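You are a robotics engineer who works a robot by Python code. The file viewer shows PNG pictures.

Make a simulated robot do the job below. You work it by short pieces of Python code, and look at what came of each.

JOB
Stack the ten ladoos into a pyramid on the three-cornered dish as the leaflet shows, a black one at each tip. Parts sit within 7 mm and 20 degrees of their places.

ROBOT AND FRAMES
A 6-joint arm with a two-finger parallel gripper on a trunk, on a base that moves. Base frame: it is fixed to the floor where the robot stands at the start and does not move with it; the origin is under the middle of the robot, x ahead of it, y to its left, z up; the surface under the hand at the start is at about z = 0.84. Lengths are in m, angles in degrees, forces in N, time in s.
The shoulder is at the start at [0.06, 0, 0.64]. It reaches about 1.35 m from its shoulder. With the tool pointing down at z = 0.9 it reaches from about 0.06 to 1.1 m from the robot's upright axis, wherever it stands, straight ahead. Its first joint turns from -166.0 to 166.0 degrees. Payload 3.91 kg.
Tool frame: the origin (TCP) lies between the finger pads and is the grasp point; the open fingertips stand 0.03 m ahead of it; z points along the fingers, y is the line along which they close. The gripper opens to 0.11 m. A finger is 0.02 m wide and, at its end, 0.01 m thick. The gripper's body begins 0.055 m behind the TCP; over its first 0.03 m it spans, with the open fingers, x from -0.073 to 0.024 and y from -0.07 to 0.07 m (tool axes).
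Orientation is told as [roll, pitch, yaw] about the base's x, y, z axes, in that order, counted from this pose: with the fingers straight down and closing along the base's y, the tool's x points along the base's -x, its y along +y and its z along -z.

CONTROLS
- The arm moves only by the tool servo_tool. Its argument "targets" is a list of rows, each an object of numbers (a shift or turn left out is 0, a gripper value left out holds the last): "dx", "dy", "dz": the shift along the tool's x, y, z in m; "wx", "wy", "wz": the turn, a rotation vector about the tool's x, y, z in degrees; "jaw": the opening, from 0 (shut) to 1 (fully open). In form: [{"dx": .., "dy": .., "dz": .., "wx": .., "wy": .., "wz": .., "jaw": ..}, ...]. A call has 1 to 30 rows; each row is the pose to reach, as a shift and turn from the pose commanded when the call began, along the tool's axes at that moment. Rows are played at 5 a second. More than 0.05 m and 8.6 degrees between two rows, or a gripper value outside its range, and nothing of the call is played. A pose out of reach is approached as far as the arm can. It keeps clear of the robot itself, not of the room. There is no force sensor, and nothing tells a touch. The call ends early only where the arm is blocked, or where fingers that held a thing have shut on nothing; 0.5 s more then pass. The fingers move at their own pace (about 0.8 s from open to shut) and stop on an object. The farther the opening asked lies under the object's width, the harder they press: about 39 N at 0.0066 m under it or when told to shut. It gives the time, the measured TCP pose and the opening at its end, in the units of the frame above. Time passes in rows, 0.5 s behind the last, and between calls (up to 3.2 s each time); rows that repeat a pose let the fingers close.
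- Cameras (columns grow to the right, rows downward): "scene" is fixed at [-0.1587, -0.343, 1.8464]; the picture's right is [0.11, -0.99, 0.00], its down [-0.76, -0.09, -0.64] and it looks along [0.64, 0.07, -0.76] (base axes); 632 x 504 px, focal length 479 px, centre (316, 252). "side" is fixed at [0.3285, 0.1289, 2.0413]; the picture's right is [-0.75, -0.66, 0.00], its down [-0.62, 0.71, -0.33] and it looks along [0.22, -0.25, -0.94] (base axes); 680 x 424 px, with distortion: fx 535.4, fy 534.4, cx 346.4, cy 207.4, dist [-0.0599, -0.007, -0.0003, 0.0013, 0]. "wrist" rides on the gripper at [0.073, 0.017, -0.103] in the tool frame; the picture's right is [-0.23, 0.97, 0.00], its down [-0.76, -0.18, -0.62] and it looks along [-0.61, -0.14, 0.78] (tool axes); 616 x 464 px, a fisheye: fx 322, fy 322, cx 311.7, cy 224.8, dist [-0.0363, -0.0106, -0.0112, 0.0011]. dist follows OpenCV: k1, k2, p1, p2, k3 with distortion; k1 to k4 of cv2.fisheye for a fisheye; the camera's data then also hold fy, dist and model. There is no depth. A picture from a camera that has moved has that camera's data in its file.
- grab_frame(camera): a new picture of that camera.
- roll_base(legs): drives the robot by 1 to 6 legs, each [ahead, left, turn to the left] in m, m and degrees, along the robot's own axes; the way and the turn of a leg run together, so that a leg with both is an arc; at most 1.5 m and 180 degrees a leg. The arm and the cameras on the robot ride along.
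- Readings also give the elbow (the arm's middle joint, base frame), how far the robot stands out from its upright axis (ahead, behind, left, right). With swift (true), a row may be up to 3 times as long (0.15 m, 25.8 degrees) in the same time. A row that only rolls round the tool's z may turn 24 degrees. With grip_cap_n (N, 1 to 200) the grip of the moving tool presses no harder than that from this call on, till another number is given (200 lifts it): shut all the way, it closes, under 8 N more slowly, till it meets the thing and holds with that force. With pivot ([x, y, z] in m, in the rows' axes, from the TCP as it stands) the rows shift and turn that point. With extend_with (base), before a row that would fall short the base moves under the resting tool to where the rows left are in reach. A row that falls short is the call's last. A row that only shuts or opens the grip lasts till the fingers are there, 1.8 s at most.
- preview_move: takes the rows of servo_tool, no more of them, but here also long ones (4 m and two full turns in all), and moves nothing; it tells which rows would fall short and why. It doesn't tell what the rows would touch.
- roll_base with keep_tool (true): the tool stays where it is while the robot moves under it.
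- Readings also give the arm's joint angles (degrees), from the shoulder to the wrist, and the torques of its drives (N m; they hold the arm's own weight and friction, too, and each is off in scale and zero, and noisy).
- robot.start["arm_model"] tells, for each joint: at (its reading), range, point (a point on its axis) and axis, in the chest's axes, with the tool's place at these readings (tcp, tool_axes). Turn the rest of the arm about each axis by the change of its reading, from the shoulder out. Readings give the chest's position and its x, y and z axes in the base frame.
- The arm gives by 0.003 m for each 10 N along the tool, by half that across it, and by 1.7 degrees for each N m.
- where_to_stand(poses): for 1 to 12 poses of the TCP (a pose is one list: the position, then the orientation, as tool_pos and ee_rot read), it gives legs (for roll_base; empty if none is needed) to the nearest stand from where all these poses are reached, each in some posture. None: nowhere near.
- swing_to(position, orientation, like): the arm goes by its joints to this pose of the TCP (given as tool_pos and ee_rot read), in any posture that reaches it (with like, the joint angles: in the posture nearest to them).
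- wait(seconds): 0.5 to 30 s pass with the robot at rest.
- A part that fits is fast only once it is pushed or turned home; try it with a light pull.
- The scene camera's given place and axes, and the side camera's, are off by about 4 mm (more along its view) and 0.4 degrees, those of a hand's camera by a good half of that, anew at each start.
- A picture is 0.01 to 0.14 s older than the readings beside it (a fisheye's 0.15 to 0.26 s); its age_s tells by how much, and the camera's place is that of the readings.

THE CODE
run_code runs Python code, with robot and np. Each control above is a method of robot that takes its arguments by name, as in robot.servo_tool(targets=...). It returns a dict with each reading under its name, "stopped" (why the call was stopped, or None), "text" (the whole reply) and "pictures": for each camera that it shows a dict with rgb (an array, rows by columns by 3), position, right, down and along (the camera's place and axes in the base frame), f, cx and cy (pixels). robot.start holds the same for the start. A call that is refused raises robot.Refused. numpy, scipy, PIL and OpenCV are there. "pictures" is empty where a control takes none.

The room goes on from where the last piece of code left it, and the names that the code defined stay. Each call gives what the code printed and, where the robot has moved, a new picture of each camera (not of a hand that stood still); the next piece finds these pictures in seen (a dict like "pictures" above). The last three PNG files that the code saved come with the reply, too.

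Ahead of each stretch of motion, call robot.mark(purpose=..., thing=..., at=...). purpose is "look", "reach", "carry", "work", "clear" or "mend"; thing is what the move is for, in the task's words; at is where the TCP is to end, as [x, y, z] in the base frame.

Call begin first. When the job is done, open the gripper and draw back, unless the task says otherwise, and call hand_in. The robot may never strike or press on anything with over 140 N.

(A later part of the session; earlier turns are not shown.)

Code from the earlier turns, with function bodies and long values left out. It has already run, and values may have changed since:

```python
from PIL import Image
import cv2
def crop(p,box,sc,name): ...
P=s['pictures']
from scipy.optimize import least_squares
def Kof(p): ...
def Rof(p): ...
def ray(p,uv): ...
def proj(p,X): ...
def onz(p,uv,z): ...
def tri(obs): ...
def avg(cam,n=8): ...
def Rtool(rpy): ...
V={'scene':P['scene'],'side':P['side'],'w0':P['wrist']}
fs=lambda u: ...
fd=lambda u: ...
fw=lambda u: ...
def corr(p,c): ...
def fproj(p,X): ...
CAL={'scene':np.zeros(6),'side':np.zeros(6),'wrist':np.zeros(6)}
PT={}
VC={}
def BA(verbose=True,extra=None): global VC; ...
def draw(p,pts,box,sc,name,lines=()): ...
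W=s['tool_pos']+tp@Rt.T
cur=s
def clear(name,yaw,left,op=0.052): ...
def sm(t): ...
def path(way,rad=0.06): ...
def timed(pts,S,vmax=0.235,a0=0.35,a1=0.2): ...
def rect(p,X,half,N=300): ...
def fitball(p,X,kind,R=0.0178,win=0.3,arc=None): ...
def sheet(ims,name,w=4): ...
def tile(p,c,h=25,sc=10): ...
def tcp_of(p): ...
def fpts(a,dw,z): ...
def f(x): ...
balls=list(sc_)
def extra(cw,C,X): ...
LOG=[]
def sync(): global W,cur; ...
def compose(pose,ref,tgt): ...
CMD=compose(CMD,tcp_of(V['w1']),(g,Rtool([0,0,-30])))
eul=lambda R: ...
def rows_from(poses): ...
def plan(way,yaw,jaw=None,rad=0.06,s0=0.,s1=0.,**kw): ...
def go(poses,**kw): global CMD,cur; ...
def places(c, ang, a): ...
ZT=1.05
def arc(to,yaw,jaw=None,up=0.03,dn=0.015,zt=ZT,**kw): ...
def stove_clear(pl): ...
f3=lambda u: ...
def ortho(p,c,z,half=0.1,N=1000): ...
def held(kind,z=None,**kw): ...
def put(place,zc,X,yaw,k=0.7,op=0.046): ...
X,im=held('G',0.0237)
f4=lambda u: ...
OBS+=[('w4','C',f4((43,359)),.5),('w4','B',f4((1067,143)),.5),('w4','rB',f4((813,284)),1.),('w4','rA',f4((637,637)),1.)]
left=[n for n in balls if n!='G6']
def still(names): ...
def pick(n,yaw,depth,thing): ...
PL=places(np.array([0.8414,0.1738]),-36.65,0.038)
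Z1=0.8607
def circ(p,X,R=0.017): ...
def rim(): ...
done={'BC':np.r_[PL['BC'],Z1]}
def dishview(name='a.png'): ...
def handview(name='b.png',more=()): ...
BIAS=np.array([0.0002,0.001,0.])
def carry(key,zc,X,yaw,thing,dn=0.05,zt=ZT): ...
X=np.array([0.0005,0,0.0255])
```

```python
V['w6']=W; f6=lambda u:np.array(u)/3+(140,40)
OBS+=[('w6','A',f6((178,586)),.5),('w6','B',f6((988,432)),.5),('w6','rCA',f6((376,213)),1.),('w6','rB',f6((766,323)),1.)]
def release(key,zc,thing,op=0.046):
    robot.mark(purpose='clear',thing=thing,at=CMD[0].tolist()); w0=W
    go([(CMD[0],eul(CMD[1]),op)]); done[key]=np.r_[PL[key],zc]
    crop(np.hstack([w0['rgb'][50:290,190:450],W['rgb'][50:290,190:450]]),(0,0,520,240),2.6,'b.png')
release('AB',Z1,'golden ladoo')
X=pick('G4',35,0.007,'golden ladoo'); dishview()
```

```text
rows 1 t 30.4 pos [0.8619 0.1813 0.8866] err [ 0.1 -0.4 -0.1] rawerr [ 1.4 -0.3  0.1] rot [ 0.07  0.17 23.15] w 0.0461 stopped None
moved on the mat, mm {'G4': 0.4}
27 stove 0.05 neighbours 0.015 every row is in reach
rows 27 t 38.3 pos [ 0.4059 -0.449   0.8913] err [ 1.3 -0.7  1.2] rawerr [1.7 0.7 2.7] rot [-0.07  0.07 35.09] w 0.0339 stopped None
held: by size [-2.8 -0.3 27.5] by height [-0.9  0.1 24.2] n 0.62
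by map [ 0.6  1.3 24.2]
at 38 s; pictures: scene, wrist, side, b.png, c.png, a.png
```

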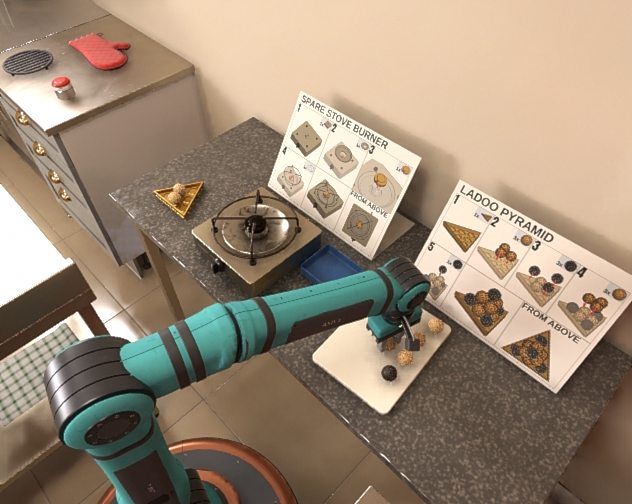

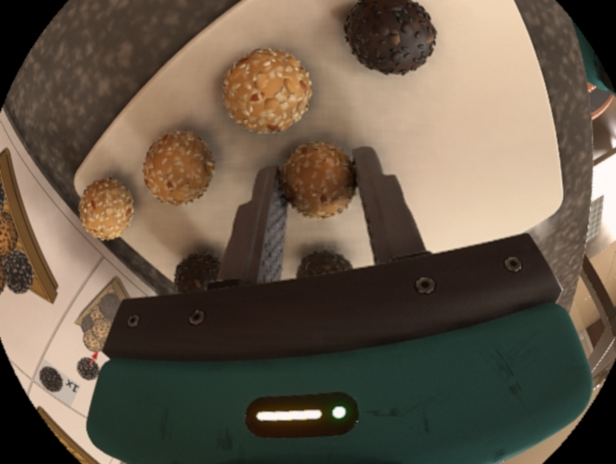

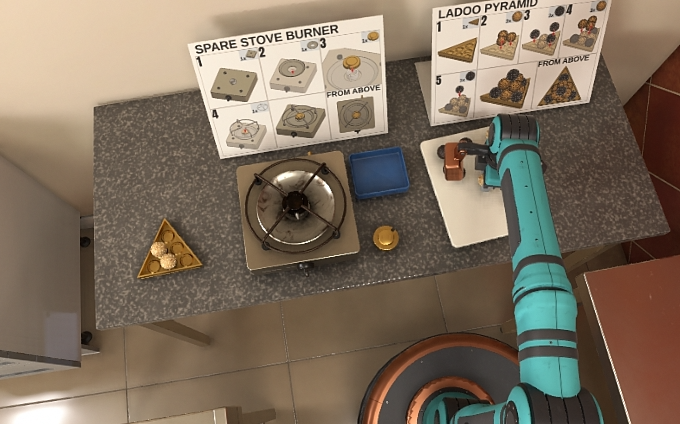

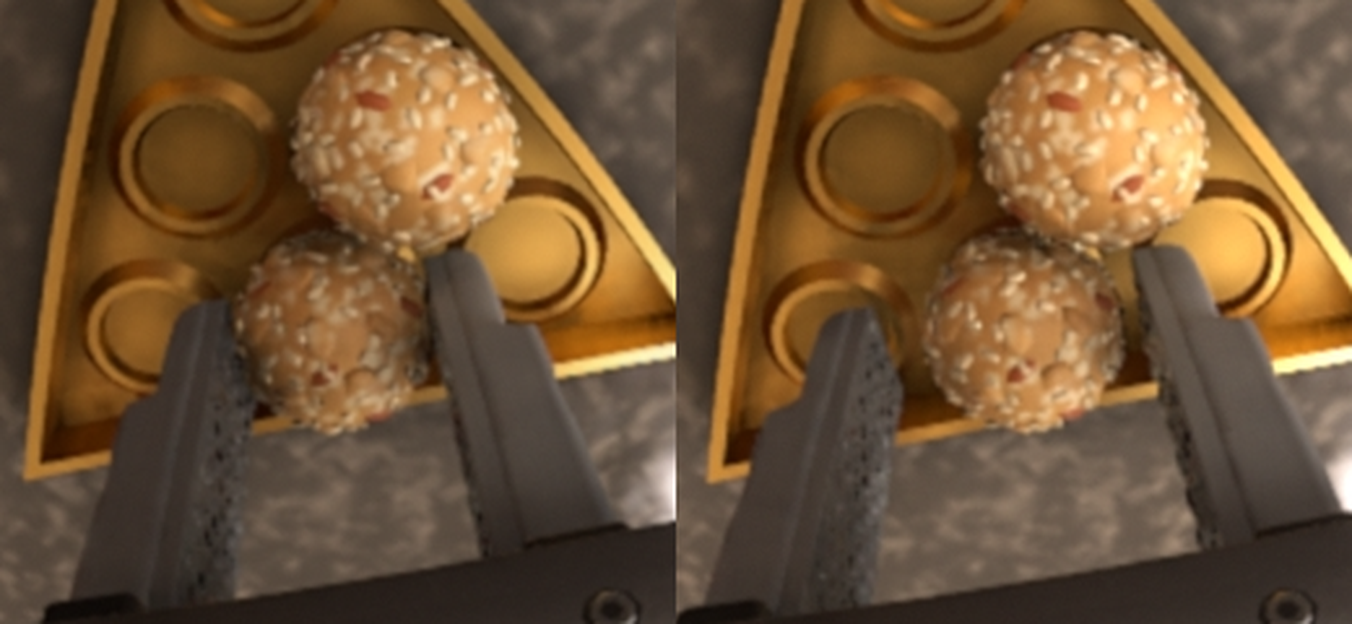

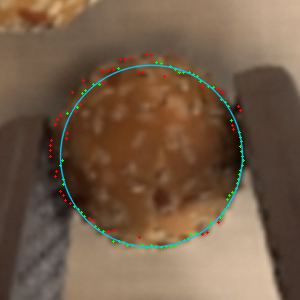

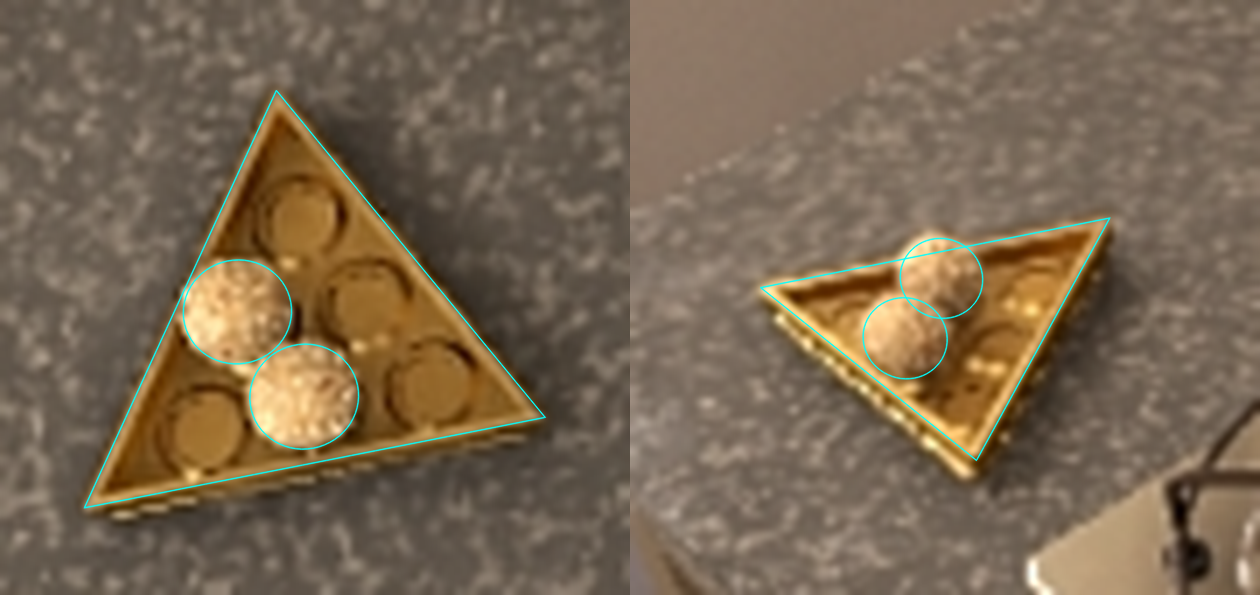

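```python
import inspect
V['w7']=LOG[-2][2]; V['w8']=W
def BA(verbose=True,extra=None):
    global VC
    names=sorted({o[1] for o in OBS}); names=[n for n in names if sum(o[1]==n for o in OBS)>1]
    for n in names:
        if n not in PT: PT[n]=tri([(V[o[0]],o[2]) for o in OBS if o[1]==n])[0]
    ws=[v for v in V if v[0]=='w']
    by={v:[o for o in OBS if o[0]==v and o[1] in names] for v in V}
    by={v:(np.array([names.index(o[1]) for o in l]),np.array([o[2] for o in l]),np.array([o[3] for o in l])) for v,l in by.items() if l}
    x0=np.r_[CAL['scene'],CAL['side'],CAL['wrist'],np.zeros(6*len(ws)),np.concatenate([PT[n] for n in names])]
    d=np.radians; sg=np.r_[[.003,.003,.005],[d(.3)]*3,[.003,.003,.005],[d(.3)]*3,[.0017,.0017,.003],[d(.18)]*3,np.tile(np.r_[[.0006]*3,[d(.08)]*3],len(ws))]
    n0=len(sg)
    def cams(x):
        C={'scene':corr(V['scene'],x[:6]),'side':corr(V['side'],x[6:12])}
        for i,w in enumerate(ws): C[w]=corr(V[w],x[12:18]+x[18+6*i:24+6*i])
        return C
    def f(x):
        C=cams(x); X=x[n0:].reshape(-1,3); r=[x[:n0]/sg]
        for v,(i,u,sg_) in by.items(): r.append(((fproj(C[v],X[i])-u)/sg_[:,None]).ravel())
        if extra: r.append(extra(x[12:18],C,dict(zip(names,X))))
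        return np.concatenate(r)
    so_=least_squares(f,x0,x_scale=1e-3,loss='soft_l1',f_scale=2.); x=so_.x
    CAL['scene'],CAL['side'],CAL['wrist']=x[:6],x[6:12],x[12:18]; VC=cams(x)
    for i,n in enumerate(names): PT[n]=x[n0+3*i:n0+3*i+3]
    X=x[n0:].reshape(-1,3)
    if verbose:
        for v,(i,u,sg_) in by.items(): print(v,'rms',np.sqrt(np.mean((fproj(VC[v],X[i])-u)**2)).round(2), (np.r_[Rof(V[v])@x[18+6*ws.index(v):21+6*ws.index(v)]*1e3].round(2) if v in ws else ''))
def track(pa,pb,u,h=12):
    c=np.round(u).astype(int); g=lambda p,h:cv2.cvtColor(p['rgb'],cv2.COLOR_RGB2GRAY)[c[1]-h:c[1]+h,c[0]-h:c[0]+h].astype(np.float32)
    a,b=g(pa,h),g(pb,h+10); r=cv2.matchTemplate(b,a,cv2.TM_CCOEFF_NORMED); j=np.unravel_index(r.argmax(),r.shape)
    M=np.array([[1,0,j[1]],[0,1,j[0]]],np.float32); cc,M=cv2.findTransformECC(a,b,M,cv2.MOTION_TRANSLATION,(3,50,1e-5),None,1); return M[:,2]-10
for o in [o for o in OBS if o[0]=='w6' and o[1] in('A','B','rCA')]:
    d=track(V['w6'],V['w7'],o[2],24 if o[1]=='rCA' else 12); print(o[1],d); OBS.append(('w7',o[1],o[2]+d,o[3]))
print('ball',track(V['w6'],V['w7'],np.array([318,178]),20),'first ball',track(V['w3'],V['w4'],np.array([318,178]),20), 'second, pick to place',track(LOG[-4][2],V['w6'],np.array([318,178]),20))
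ims=[]; p=corr(W,CAL['wrist'])
for n in ['G1','G2','G3','K4']:
    b=fitball(p,PT[n],n[0],win=.2); ims.append(b['im']); print(n,b['uv'],fproj(p,PT[n])[0],b['n']); OBS.append(('w8',n,b['uv'],.8))
sheet(ims,'a.png')
OBS+=[('w4','pBC',f4((552,392)),.8),('w6','pBC',f6((616,191)),.8),('side','pBC',np.array((303,396))/7+(125,205),.3),('scene','pBC',np.array((903-630,335))/7+(135,150),.4)]
BA(True,extra)
for n in ['A','B','C','rA','rB','rC','rCA','pBC']+left: print(n,PT[n])
print(CAL['wrist'], np.mean([PT[k] for k in 'ABC'],0), np.mean([PT['r'+k] for k in 'ABC'],0))
for l in LOG: print(l[1]['joint torques'])
```

```text
A [2.668  0.9731]
B [3.6488 0.8801]
rCA [3.6702 0.3922]
ball [ 7.6982 -1.5648] first ball [-2.6141 -2.2676] second, pick to place [0.0121 0.5066]
G1 [105.9491 208.6719] [104.8189 207.8115] 0.475
G2 [178.4689 168.4008] [176.9666 167.621 ] 0.7416666666666667
G3 [267.6207  90.6833] [265.8771  88.875 ] 0.6
K4 [390.4909  32.6366] [390.6334  31.1456] 0.7666666666666667
scene rms 0.3 
side rms 0.19 
w0 rms 0.18 [0.37 0.07 0.36]
w1 rms 0.15 [0.05 0.28 0.01]
w2 rms 0.03 [-0.11 -0.2  -0.15]
w3 rms 0.18 [-0.64  0.38 -0.2 ]
w4 rms 0.41 [ 0.33  0.21 -0.04]
w6 rms 0.51 [ 0.19 -0.74 -0.26]
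w7 rms 0.09 [-0.02  0.05  0.28]
w8 rms 0.13 [-0.15 -0.1   0.13]
A [0.9097 0.1237 0.8587]
B [0.8499 0.2608 0.8597]
C [0.7614 0.1399 0.8567]
rA [0.8761 0.1483 0.8451]
rB [0.8446 0.2184 0.8488]
rC [0.8003 0.1568 0.8453]
rCA [0.8434 0.1523 0.8302]
pBC [0.8221 0.1869 0.8656]
K1 [ 0.525  -0.4401  0.8672]
K2 [ 0.4982 -0.49    0.8673]
K3 [ 0.4664 -0.4193  0.8673]
K4 [ 0.332  -0.4495  0.8672]
G1 [ 0.4643 -0.557   0.8672]
G2 [ 0.4231 -0.5142  0.8671]
G3 [ 0.3738 -0.4847  0.8672]
[-0.0031 -0.0005 -0.0002  0.0007 -0.0016  0.0018] [0.8404 0.1748 0.8584] [0.8403 0.1745 0.8464]
[0.51, -9.08, -0.92, -19.33, -0.07, -0.18, 0.08]
[1.41, -38.8, -0.94, -20.12, -0.14, -0.03, 0.03]
[0.78, -38.74, -1.09, -19.53, -0.23, -0.06, 0.06]
[0.62, -14.55, -1.27, -19.71, -0.05, -0.19, 0.07]
[2.65, -41.44, -1.06, -19.02, -0.38, -0.08, 0.0]
[0.47, -41.99, -1.02, -19.83, -0.16, -0.02, 0.03]
[0.27, -17.95, -0.83, -18.45, 0.02, 0.12, 0.05]
at 38 s; pictures: a.png
```

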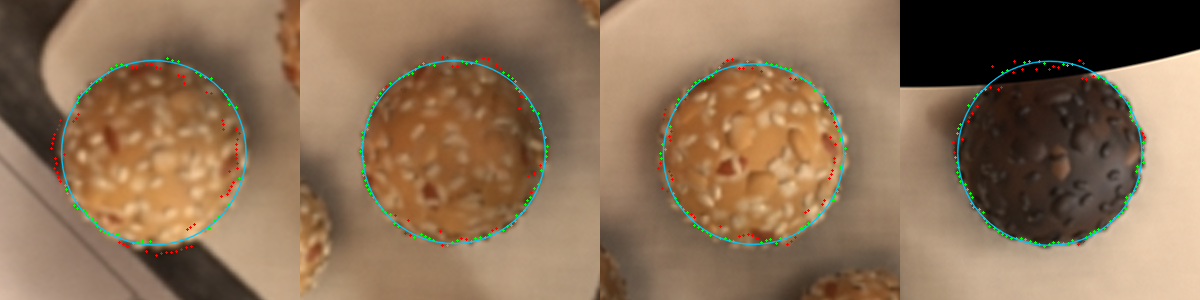

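```python
def dishmoved():
    p=robot.grab_frame(camera='side')['pictures']['side']; print('dish corners moved, mm',[(track(P['side'],p,fproj(VC['side'],PT[k])[0],6)*2.4).round(2) for k in 'ABC'])
dishmoved()
extra0=extra
def extra(cw,C,X):
    z=np.array([X[k][2] for k in 'ABC']); zr=np.array([X['r'+k][2] for k in ['A','B','C','AB','BC','CA']]); L=np.array([np.linalg.norm(X[a]-X[b]) for a,b in ['AB','BC','CA']])
    return np.r_[extra0(cw,C,X),(z-z.mean())/.0002,(zr-zr.mean())/.0005,(L-L.mean())/.0003]
BA(True,extra)
for n in ['A','B','C','rA','rB','rC','rCA','rBC','pBC']: print(n,PT[n])
print(CAL['wrist'], np.mean([PT[k] for k in 'ABC'],0), np.mean([PT['r'+k] for k in 'ABC'],0))
ims=[]
for v in ['w4','w7']:
    draw(VC[v],[],(150,30,500,280),3,'t.bmp',rim()+[circ(VC[v],np.r_[PT['rBC'][:2],0.8625])]); ims.append(np.array(Image.open('t.bmp')))
sheet(ims,'a.png',1)
```

```text
dish corners moved, mm [array([-0.01,  0.02], dtype=float32), array([ 0.01, -0.06], dtype=float32), array([0.01, 0.01], dtype=float32)]
scene rms 0.31 
side rms 0.21 
w0 rms 0.16 [0.43 0.16 0.33]
w1 rms 0.15 [0.07 0.24 0.03]
w2 rms 0.03 [-0.12 -0.22 -0.13]
w3 rms 0.23 [-0.73  0.59  0.13]
w4 rms 0.48 [0.1  0.33 0.21]
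w6 rms 0.62 [ 0.32 -1.   -0.51]
w7 rms 0.16 [ 0.12 -0.19 -0.01]
w8 rms 0.14 [-0.17 -0.08  0.12]
A [0.9104 0.1232 0.858 ]
B [0.8507 0.2613 0.8581]
C [0.7611 0.1406 0.858 ]
rA [0.8751 0.149  0.8466]
rB [0.8454 0.2184 0.8469]
rC [0.7999 0.1573 0.8466]
rCA [0.8376 0.1533 0.8467]
rBC [0.8228 0.1877 0.8466]
pBC [0.8222 0.1867 0.8651]
[-0.0031 -0.0005 -0.0004  0.0007 -0.0022  0.0013] [0.8407 0.175  0.858 ] [0.8401 0.1749 0.8467]
at 38 s; pictures: a.png
```

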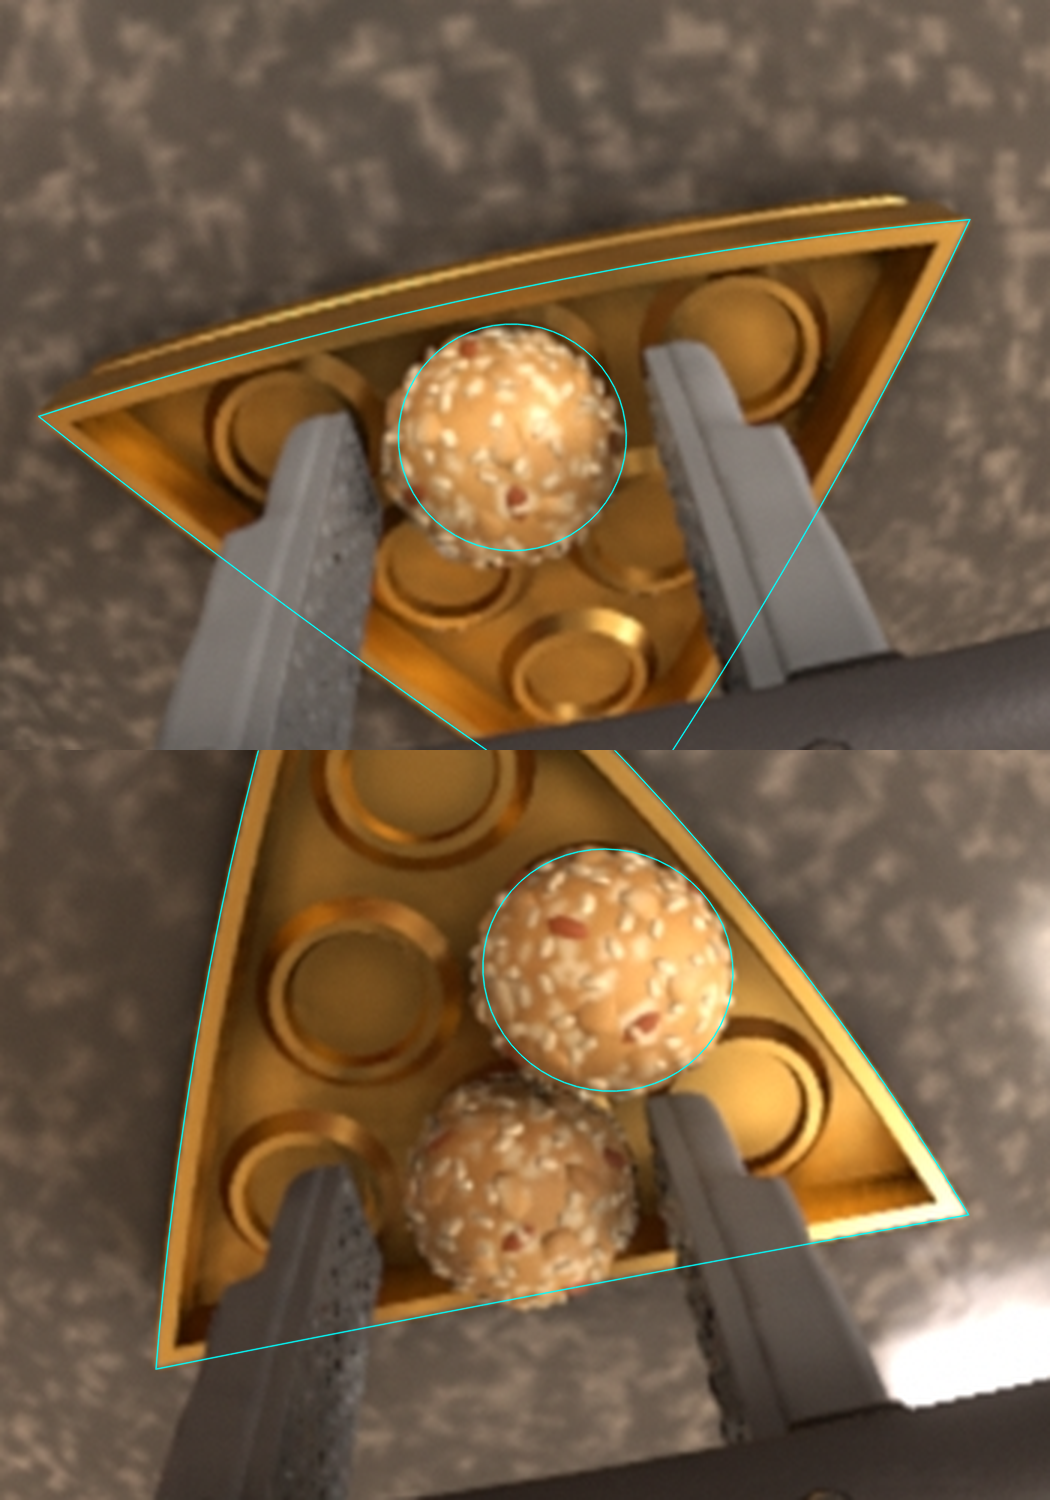

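```python
PL=places(np.array([0.8407,0.1748]),-36.65,0.038); Z1=0.8622; BIAS=np.array([0.0004,0.,0.])
for k in done: done[k]=np.r_[PL[k],Z1]
X=np.array([-0.0002,0,0.0244]); Wp=W
carry('CA',Z1+0.0005,X,83.3,'golden ladoo'); print('slip px',track(Wp,W,np.array([318,178]),20))
```

```text
28 stove 0.048 every row is in reach
rows 28 t 44.8 pos [0.8362 0.1543 0.8871] err [-1.5  1.5  0. ] rawerr [-0.3  0.9  1.5] rot [-0.29  0.54 83.3 ] w 0.0339 stopped None
ball off its place, mm [-1.8  1.2  0. ] [1.62, -39.57, -1.1, -20.12, -0.06, 0.06, 0.06]
Traceback (most recent call last):
  File "code21", line 5, in <module>
    carry('CA',Z1+0.0005,X,83.3,'golden ladoo'); print('slip px',track(Wp,W,np.array([318,178]),20))
                                                                 ~~~~~^^^^^^^^^^^^^^^^^^^^^^^^^^^^^
  File "code19", line 33, in track
    M=np.array([[1,0,j[1]],[0,1,j[0]]],np.float32); cc,M=cv2.findTransformECC(a,b,M,cv2.MOTION_TRANSLATION,(3,50,1e-5),None,1); return M[:,2]-10
                                                         ~~~~~~~~~~~~~~~~~~~~^^^^^^^^^^^^^^^^^^^^^^^^^^^^^^^^^^^^^^^^^^^^^^^^^
cv2.error: OpenCV(4.12.0) /io/opencv/modules/video/src/ecc.cpp:589: error: (-7:Iterations do not converge) The algorithm stopped before its convergence. The correlation is going to be minimized. Images may be uncorrelated or non-overlapped in function 'findTransformECC'
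at 45 s; pictures: scene, wrist, side, b.png
```

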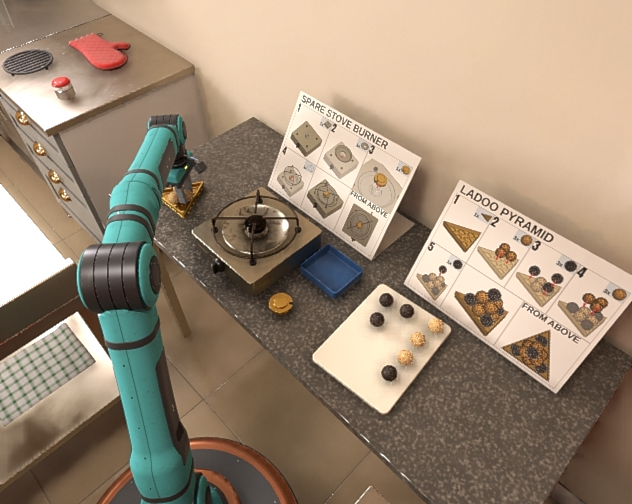

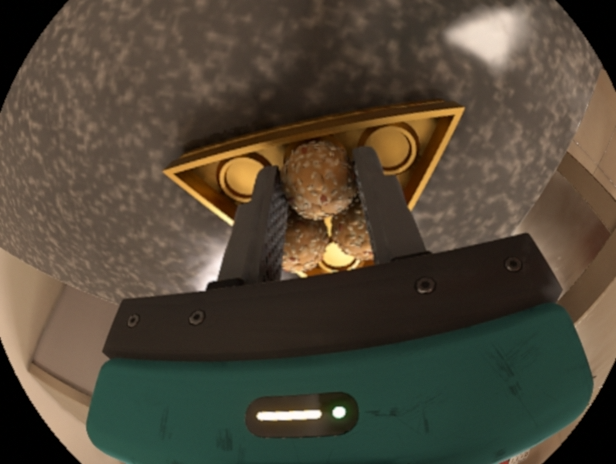

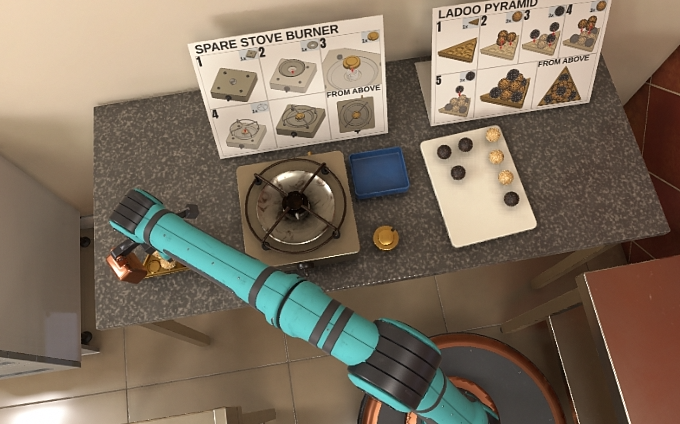

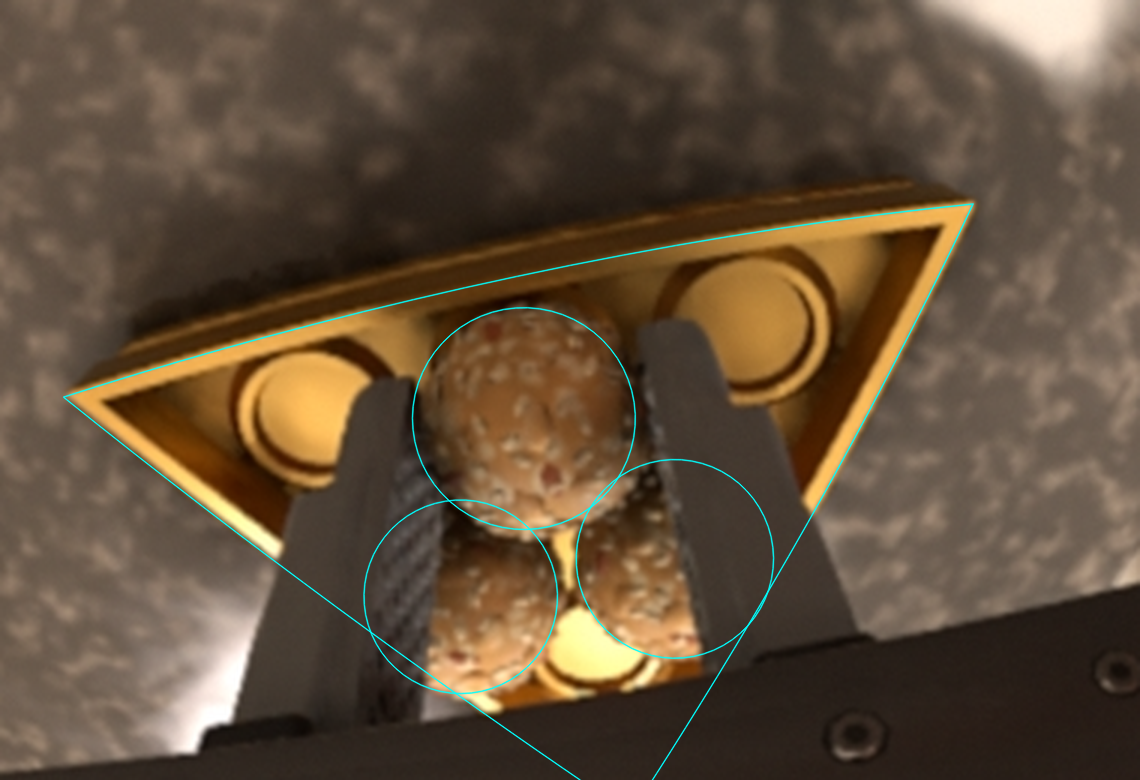

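```python
release('CA',Z1,'golden ladoo')
for n in left:
    print(n,[(y,round(clear(n,y,left,0.046)*1e3)) for y in range(-60,61,15)])
X=pick('K3',20,0.0055,'black ladoo'); dishview(); dishmoved()
```

```text
rows 1 t 45.4 pos [0.8378 0.1517 0.8887] err [ 0.1 -1.1  1.6] rawerr [-0.   0.3  1.4] rot [-0.19  0.38 83.25] w 0.0458 stopped None
K1 [(-60, 6), (-45, 3), (-30, 5), (-15, 3), (0, 5), (15, 12), (30, 15), (45, 10), (60, 9)]
K2 [(-60, 6), (-45, 3), (-30, 5), (-15, 3), (0, 5), (15, 12), (30, 20), (45, 24), (60, 28)]
K3 [(-60, 20), (-45, 28), (-30, 34), (-15, 29), (0, 25), (15, 23), (30, 15), (45, 10), (60, 9)]
K4 [(-60, 23), (-45, 28), (-30, 27), (-15, 22), (0, 14), (15, 6), (30, 1), (45, 2), (60, 2)]
G1 [(-60, 24), (-45, 22), (-30, 23), (-15, 22), (0, 14), (15, 8), (30, 6), (45, 7), (60, 6)]
G2 [(-60, 22), (-45, 27), (-30, 29), (-15, 23), (0, 14), (15, 8), (30, 6), (45, 4), (60, 5)]
G3 [(-60, 22), (-45, 28), (-30, 27), (-15, 22), (0, 14), (15, 6), (30, 1), (45, 2), (60, 2)]
moved on the mat, mm {'K3': 0.1}
25 stove 0.048 neighbours 0.02 every row is in reach
rows 25 t 52.4 pos [ 0.467  -0.4181  0.8935] err [0.7 1.3 1.5] rawerr [2.6 1.1 1.7] rot [-0.03 -0.05 19.96] w 0.0336 stopped None
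held: by size [ 3.   0.3 23.2] by height [ 1.3 -0.1 26. ] n 0.8
by map [ 1.1 -0.9 26. ]
dish corners moved, mm [array([0.01, 0.04], dtype=float32), array([ 0.03, -0.06], dtype=float32), array([0.06, 0.01], dtype=float32)]
at 52 s; pictures: scene, wrist, side, b.png, c.png, a.png
```

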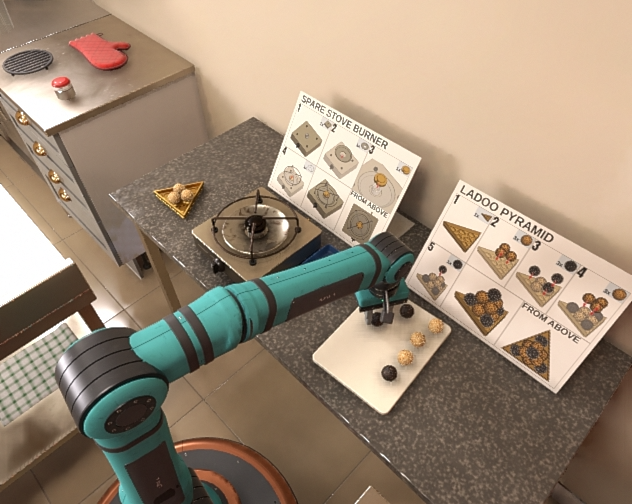

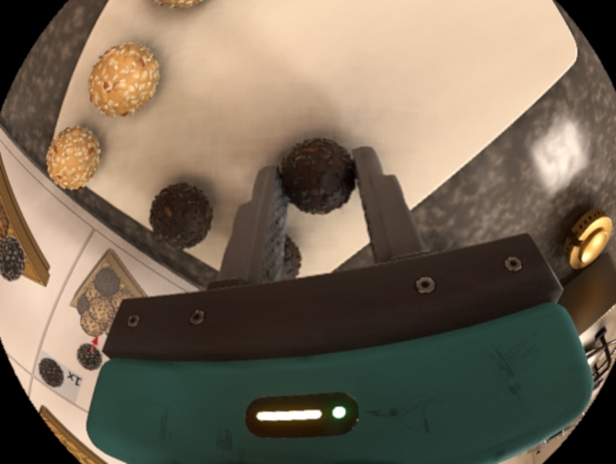

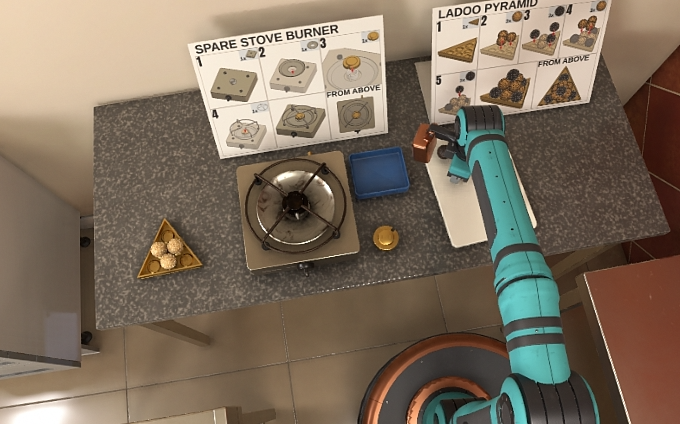

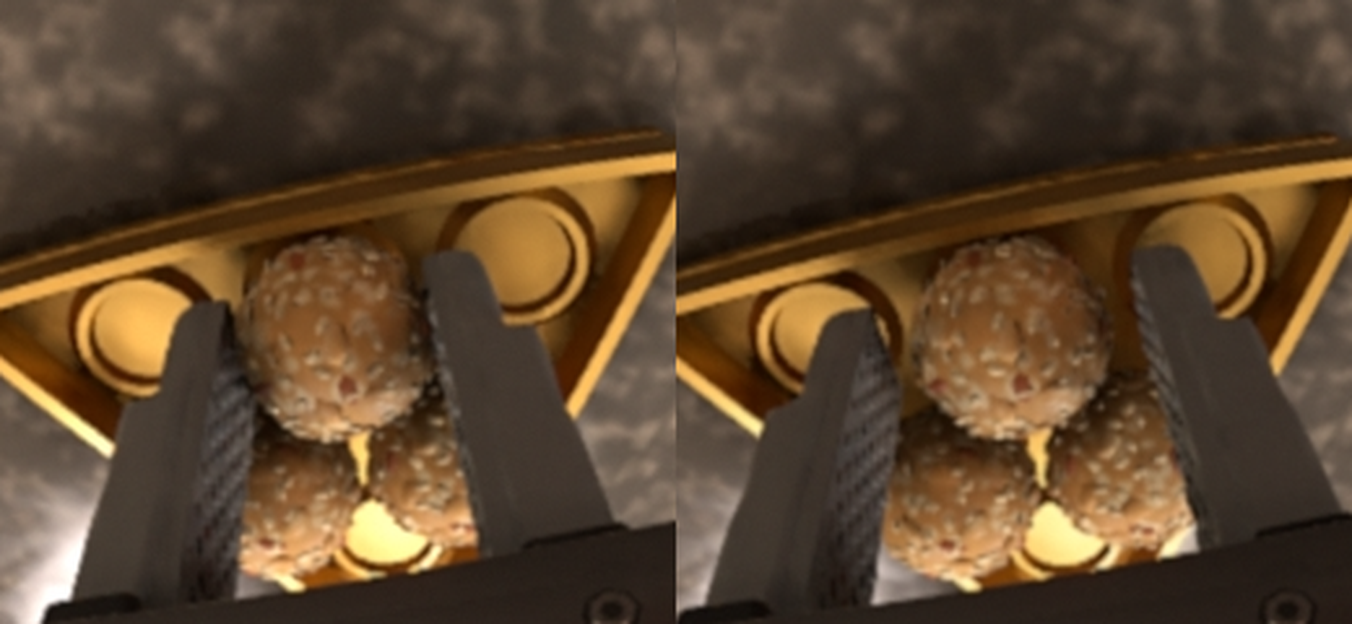

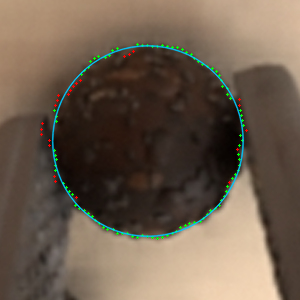

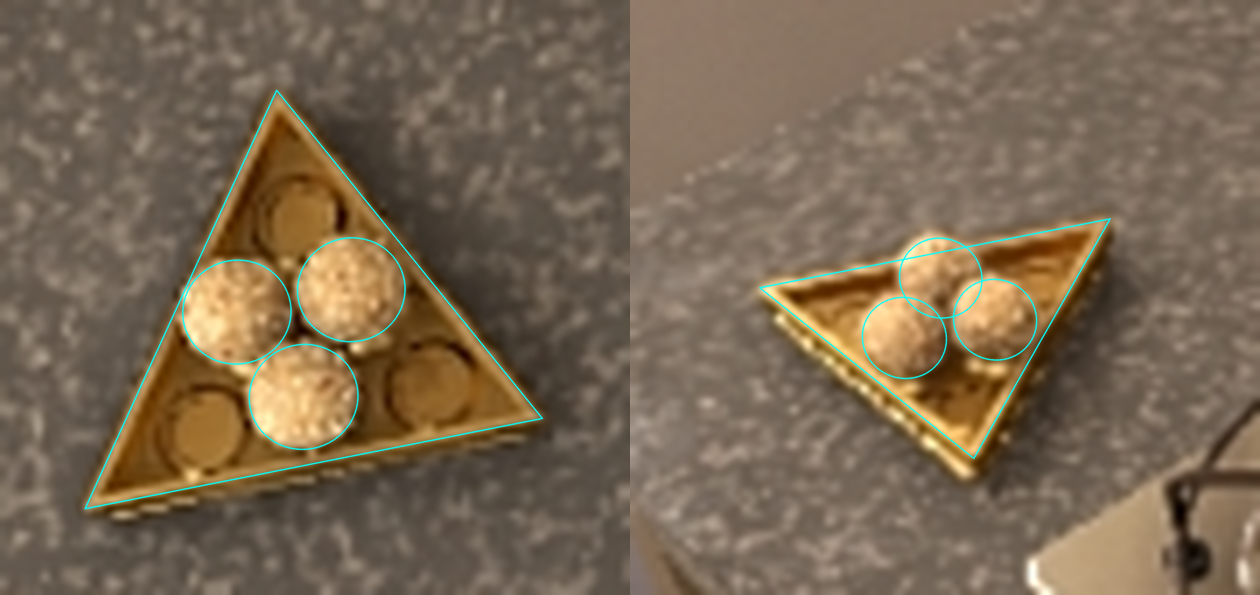

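```python
BIAS=np.array([0.,0.0006,0.]); X[1]=0
carry('B',Z1+0.0013,X,83.3,'black ladoo')
```

```text
28 stove 0.05 every row is in reach
rows 28 t 58.9 pos [0.8461 0.2202 0.8913] err [0.1 1.  1.8] rawerr [1.1 1.4 1.9] rot [ 0.07  0.22 83.34] w 0.0336 stopped None
ball off its place, mm [0.1 0.4 1.8] [1.88, -41.82, -1.09, -20.05, -0.02, 0.08, 0.02]
at 59 s; pictures: scene, wrist, side, b.png
```

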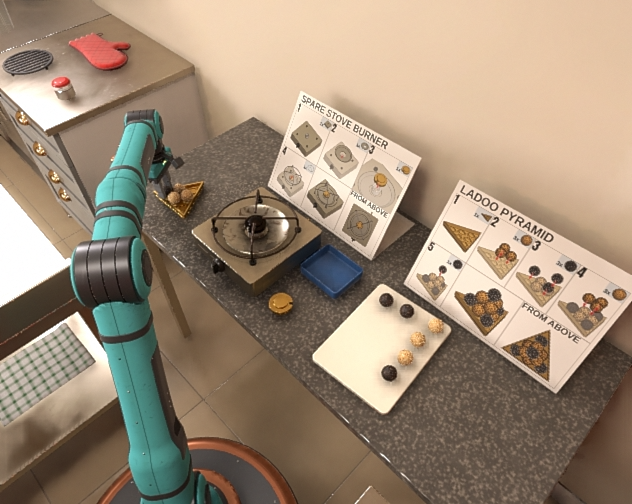

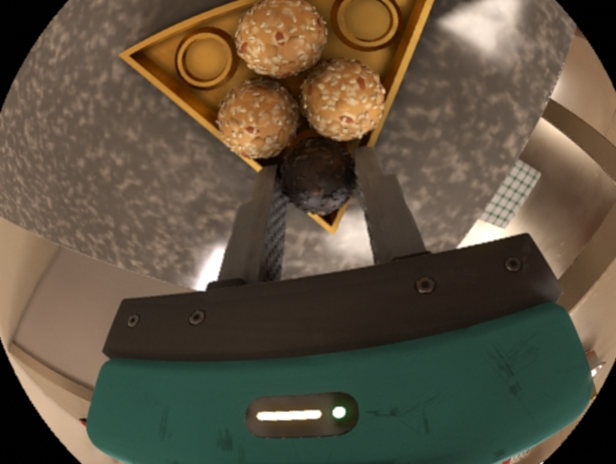

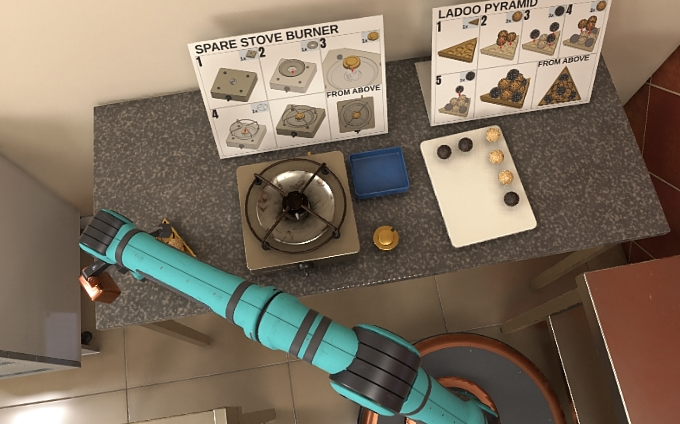

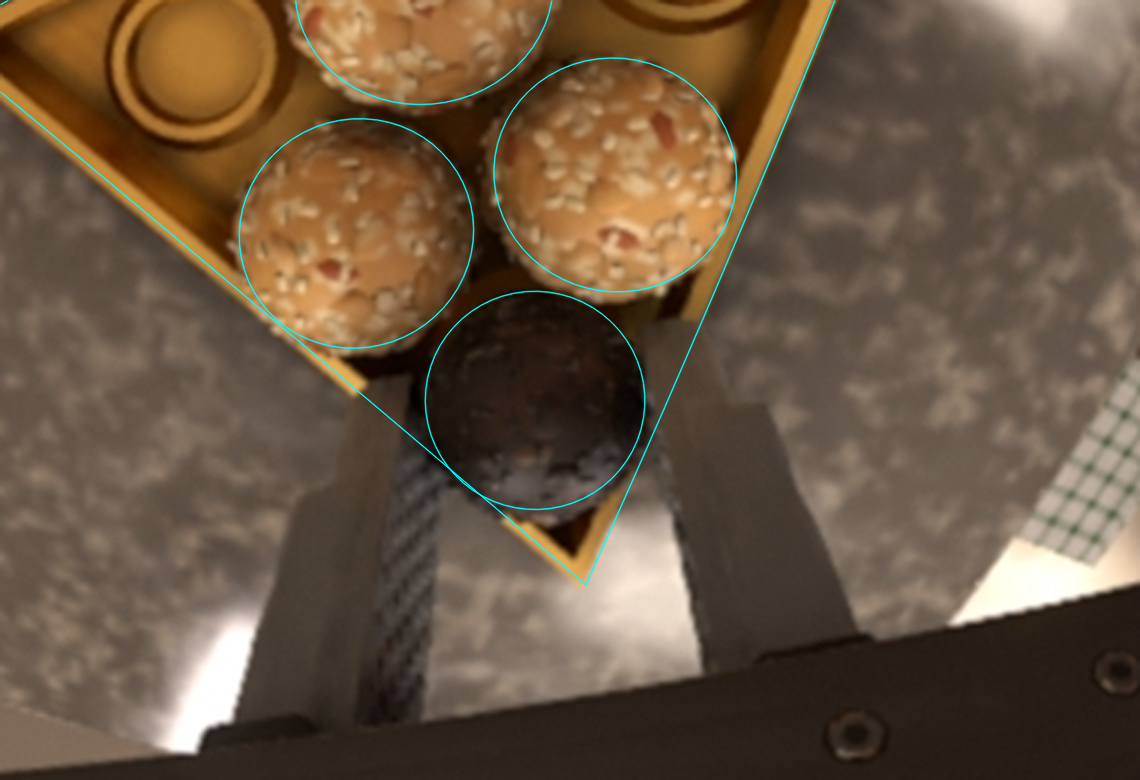

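```python
release('B',Z1,'black ladoo')
X=pick('K1',23.3,0.0055,'black ladoo'); dishview(); dishmoved()
```

```text
rows 1 t 59.5 pos [0.8468 0.2173 0.8892] err [ 0.8 -1.8 -0.3] rawerr [ 1.3 -0.   1.5] rot [ 0.09  0.27 83.31] w 0.0457 stopped None
moved on the mat, mm {'K1': 0.2}
26 stove 0.05 neighbours 0.016 every row is in reach
rows 26 t 66.9 pos [ 0.5245 -0.4412  0.8945] err [-0.3 -1.   2.6] rawerr [0.7 2.2 4.3] rot [-0.35  0.23 23.25] w 0.0337 stopped None
held: by size [ 1.7  0.  24.2] by height [ 0.1 -0.3 27.1] n 0.78
by map [-0.8  1.  27.1]
dish corners moved, mm [array([-0.01, -0.01], dtype=float32), array([-0.1 ,  0.09], dtype=float32), array([0.03, 0.05], dtype=float32)]
at 67 s; pictures: scene, wrist, side, b.png, c.png, a.png
```

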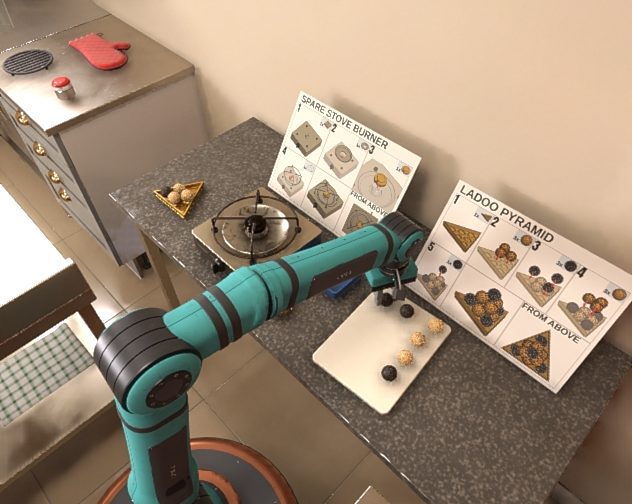

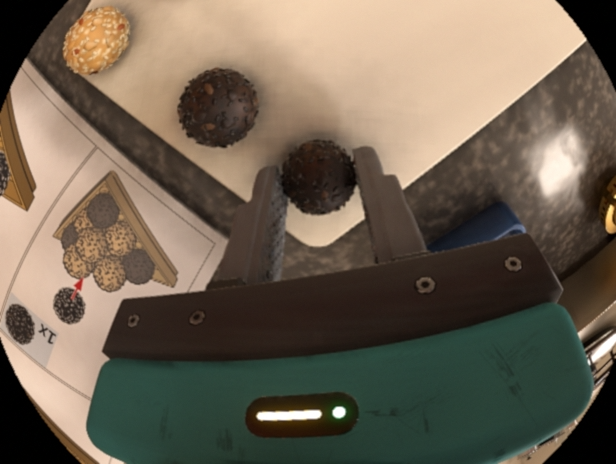

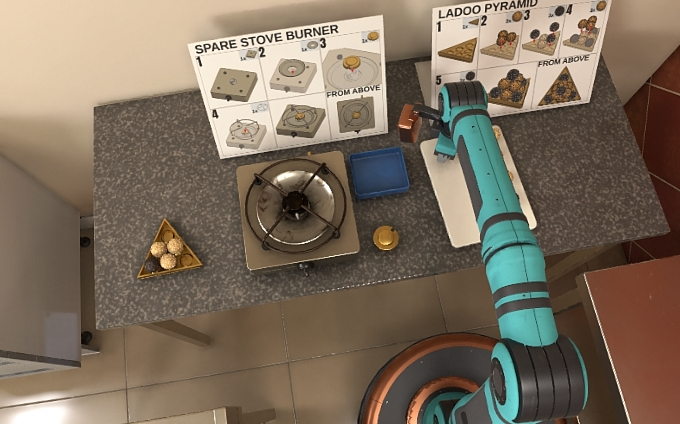

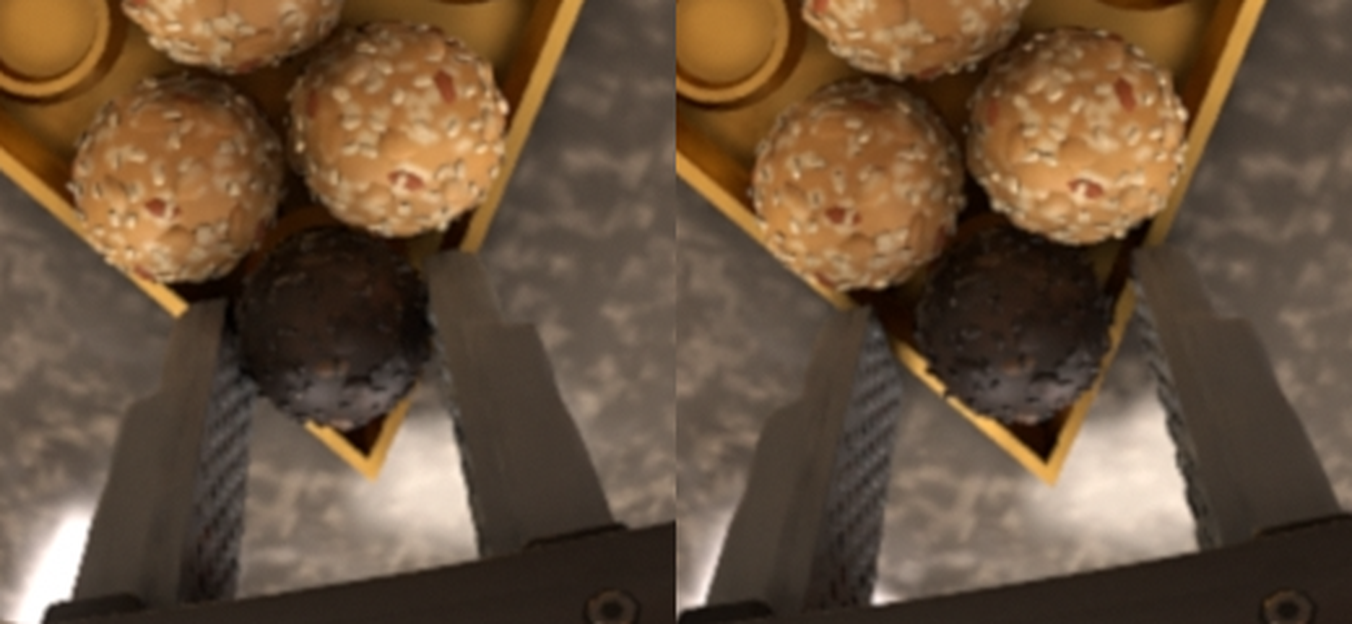

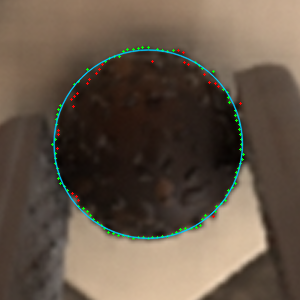

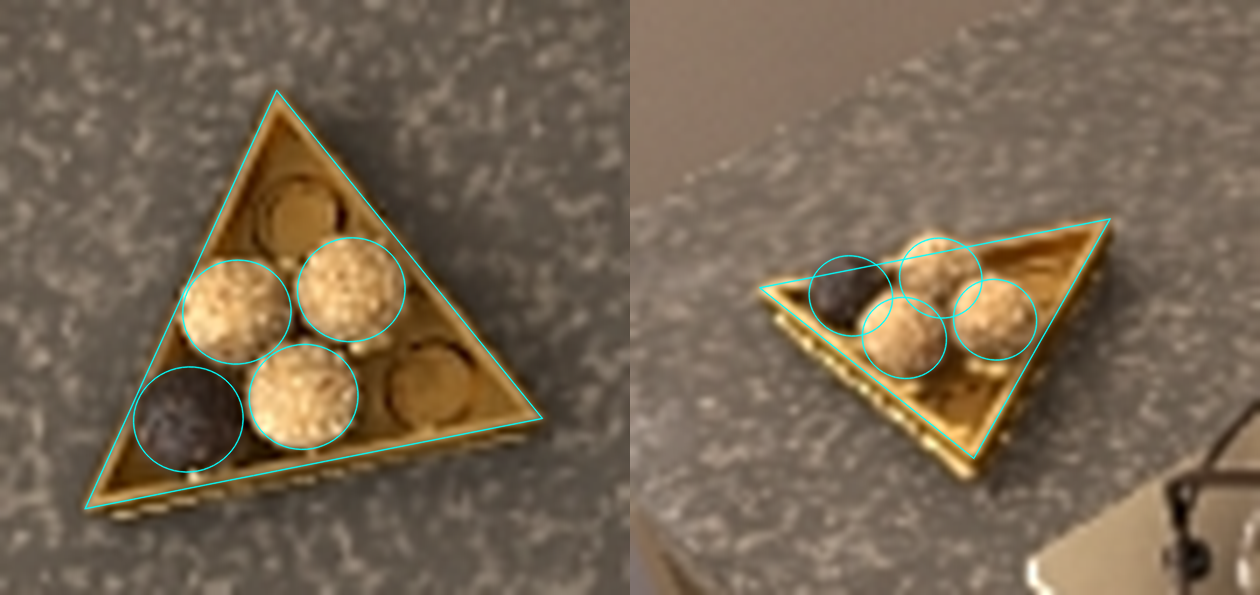

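```python
Wold=W; sync(); print(cur['tool_pos'],CMD[0]); X,im=held('K',cur['tool_pos'][2]-PT['K1'][2])
print('K2 shift',track(Wold,W,np.array([218,107]),30))
p=corr(W,CAL['wrist']); b=fitball(p,PT['K2'],'K',win=.2); print(b['uv'],fproj(p,PT['K2']),b['sin']*np.linalg.norm(PT['K2']-p['position']))
crop(W,(230,110,420,250),6,'b.png')
```

```text
[ 0.5245 -0.4412  0.8945] [ 0.5249 -0.4402  0.8919]
held: by size [ 1.5  0.1 24.5] by height [ 0.  -0.2 27.1] n 0.82
K2 shift [-0.0084 -0.0107]
[218.4775 107.6295] [[219.1167 110.2092]] 0.017446779925164323
at 67 s; pictures: b.png
```

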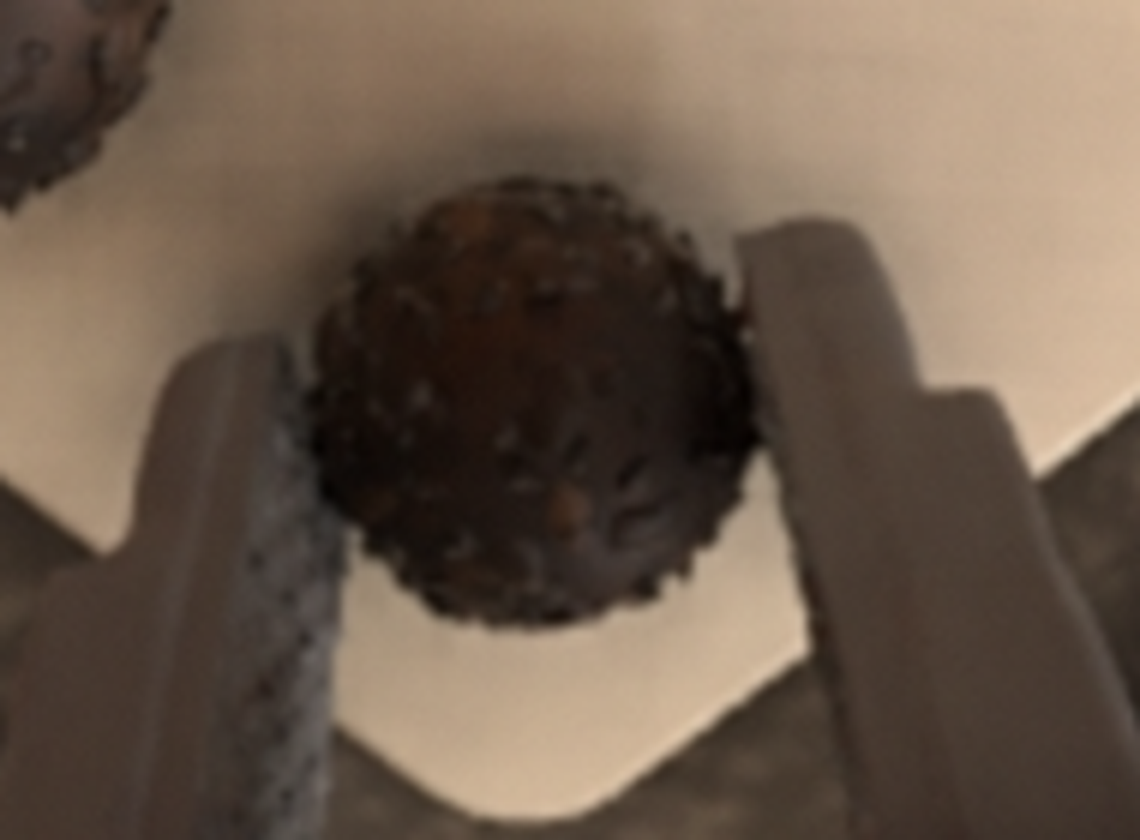

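```python
X=np.array([0.0001,0,0.0269])
carry('C',Z1+0.0008,X,23.3,'black ladoo')
```

```text
26 stove 0.046 every row is in reach
rows 26 t 73.0 pos [0.8007 0.1565 0.8907] err [ 0.2 -0.3  0.8] rawerr [1.9 1.7 0.4] rot [-0.37  0.33 23.14] w 0.0337 stopped None
ball off its place, mm [ 0.1 -1.2  0.8] [1.65, -36.56, -1.05, -20.2, -0.11, -0.04, 0.03]
at 73 s; pictures: scene, wrist, side, b.png
```

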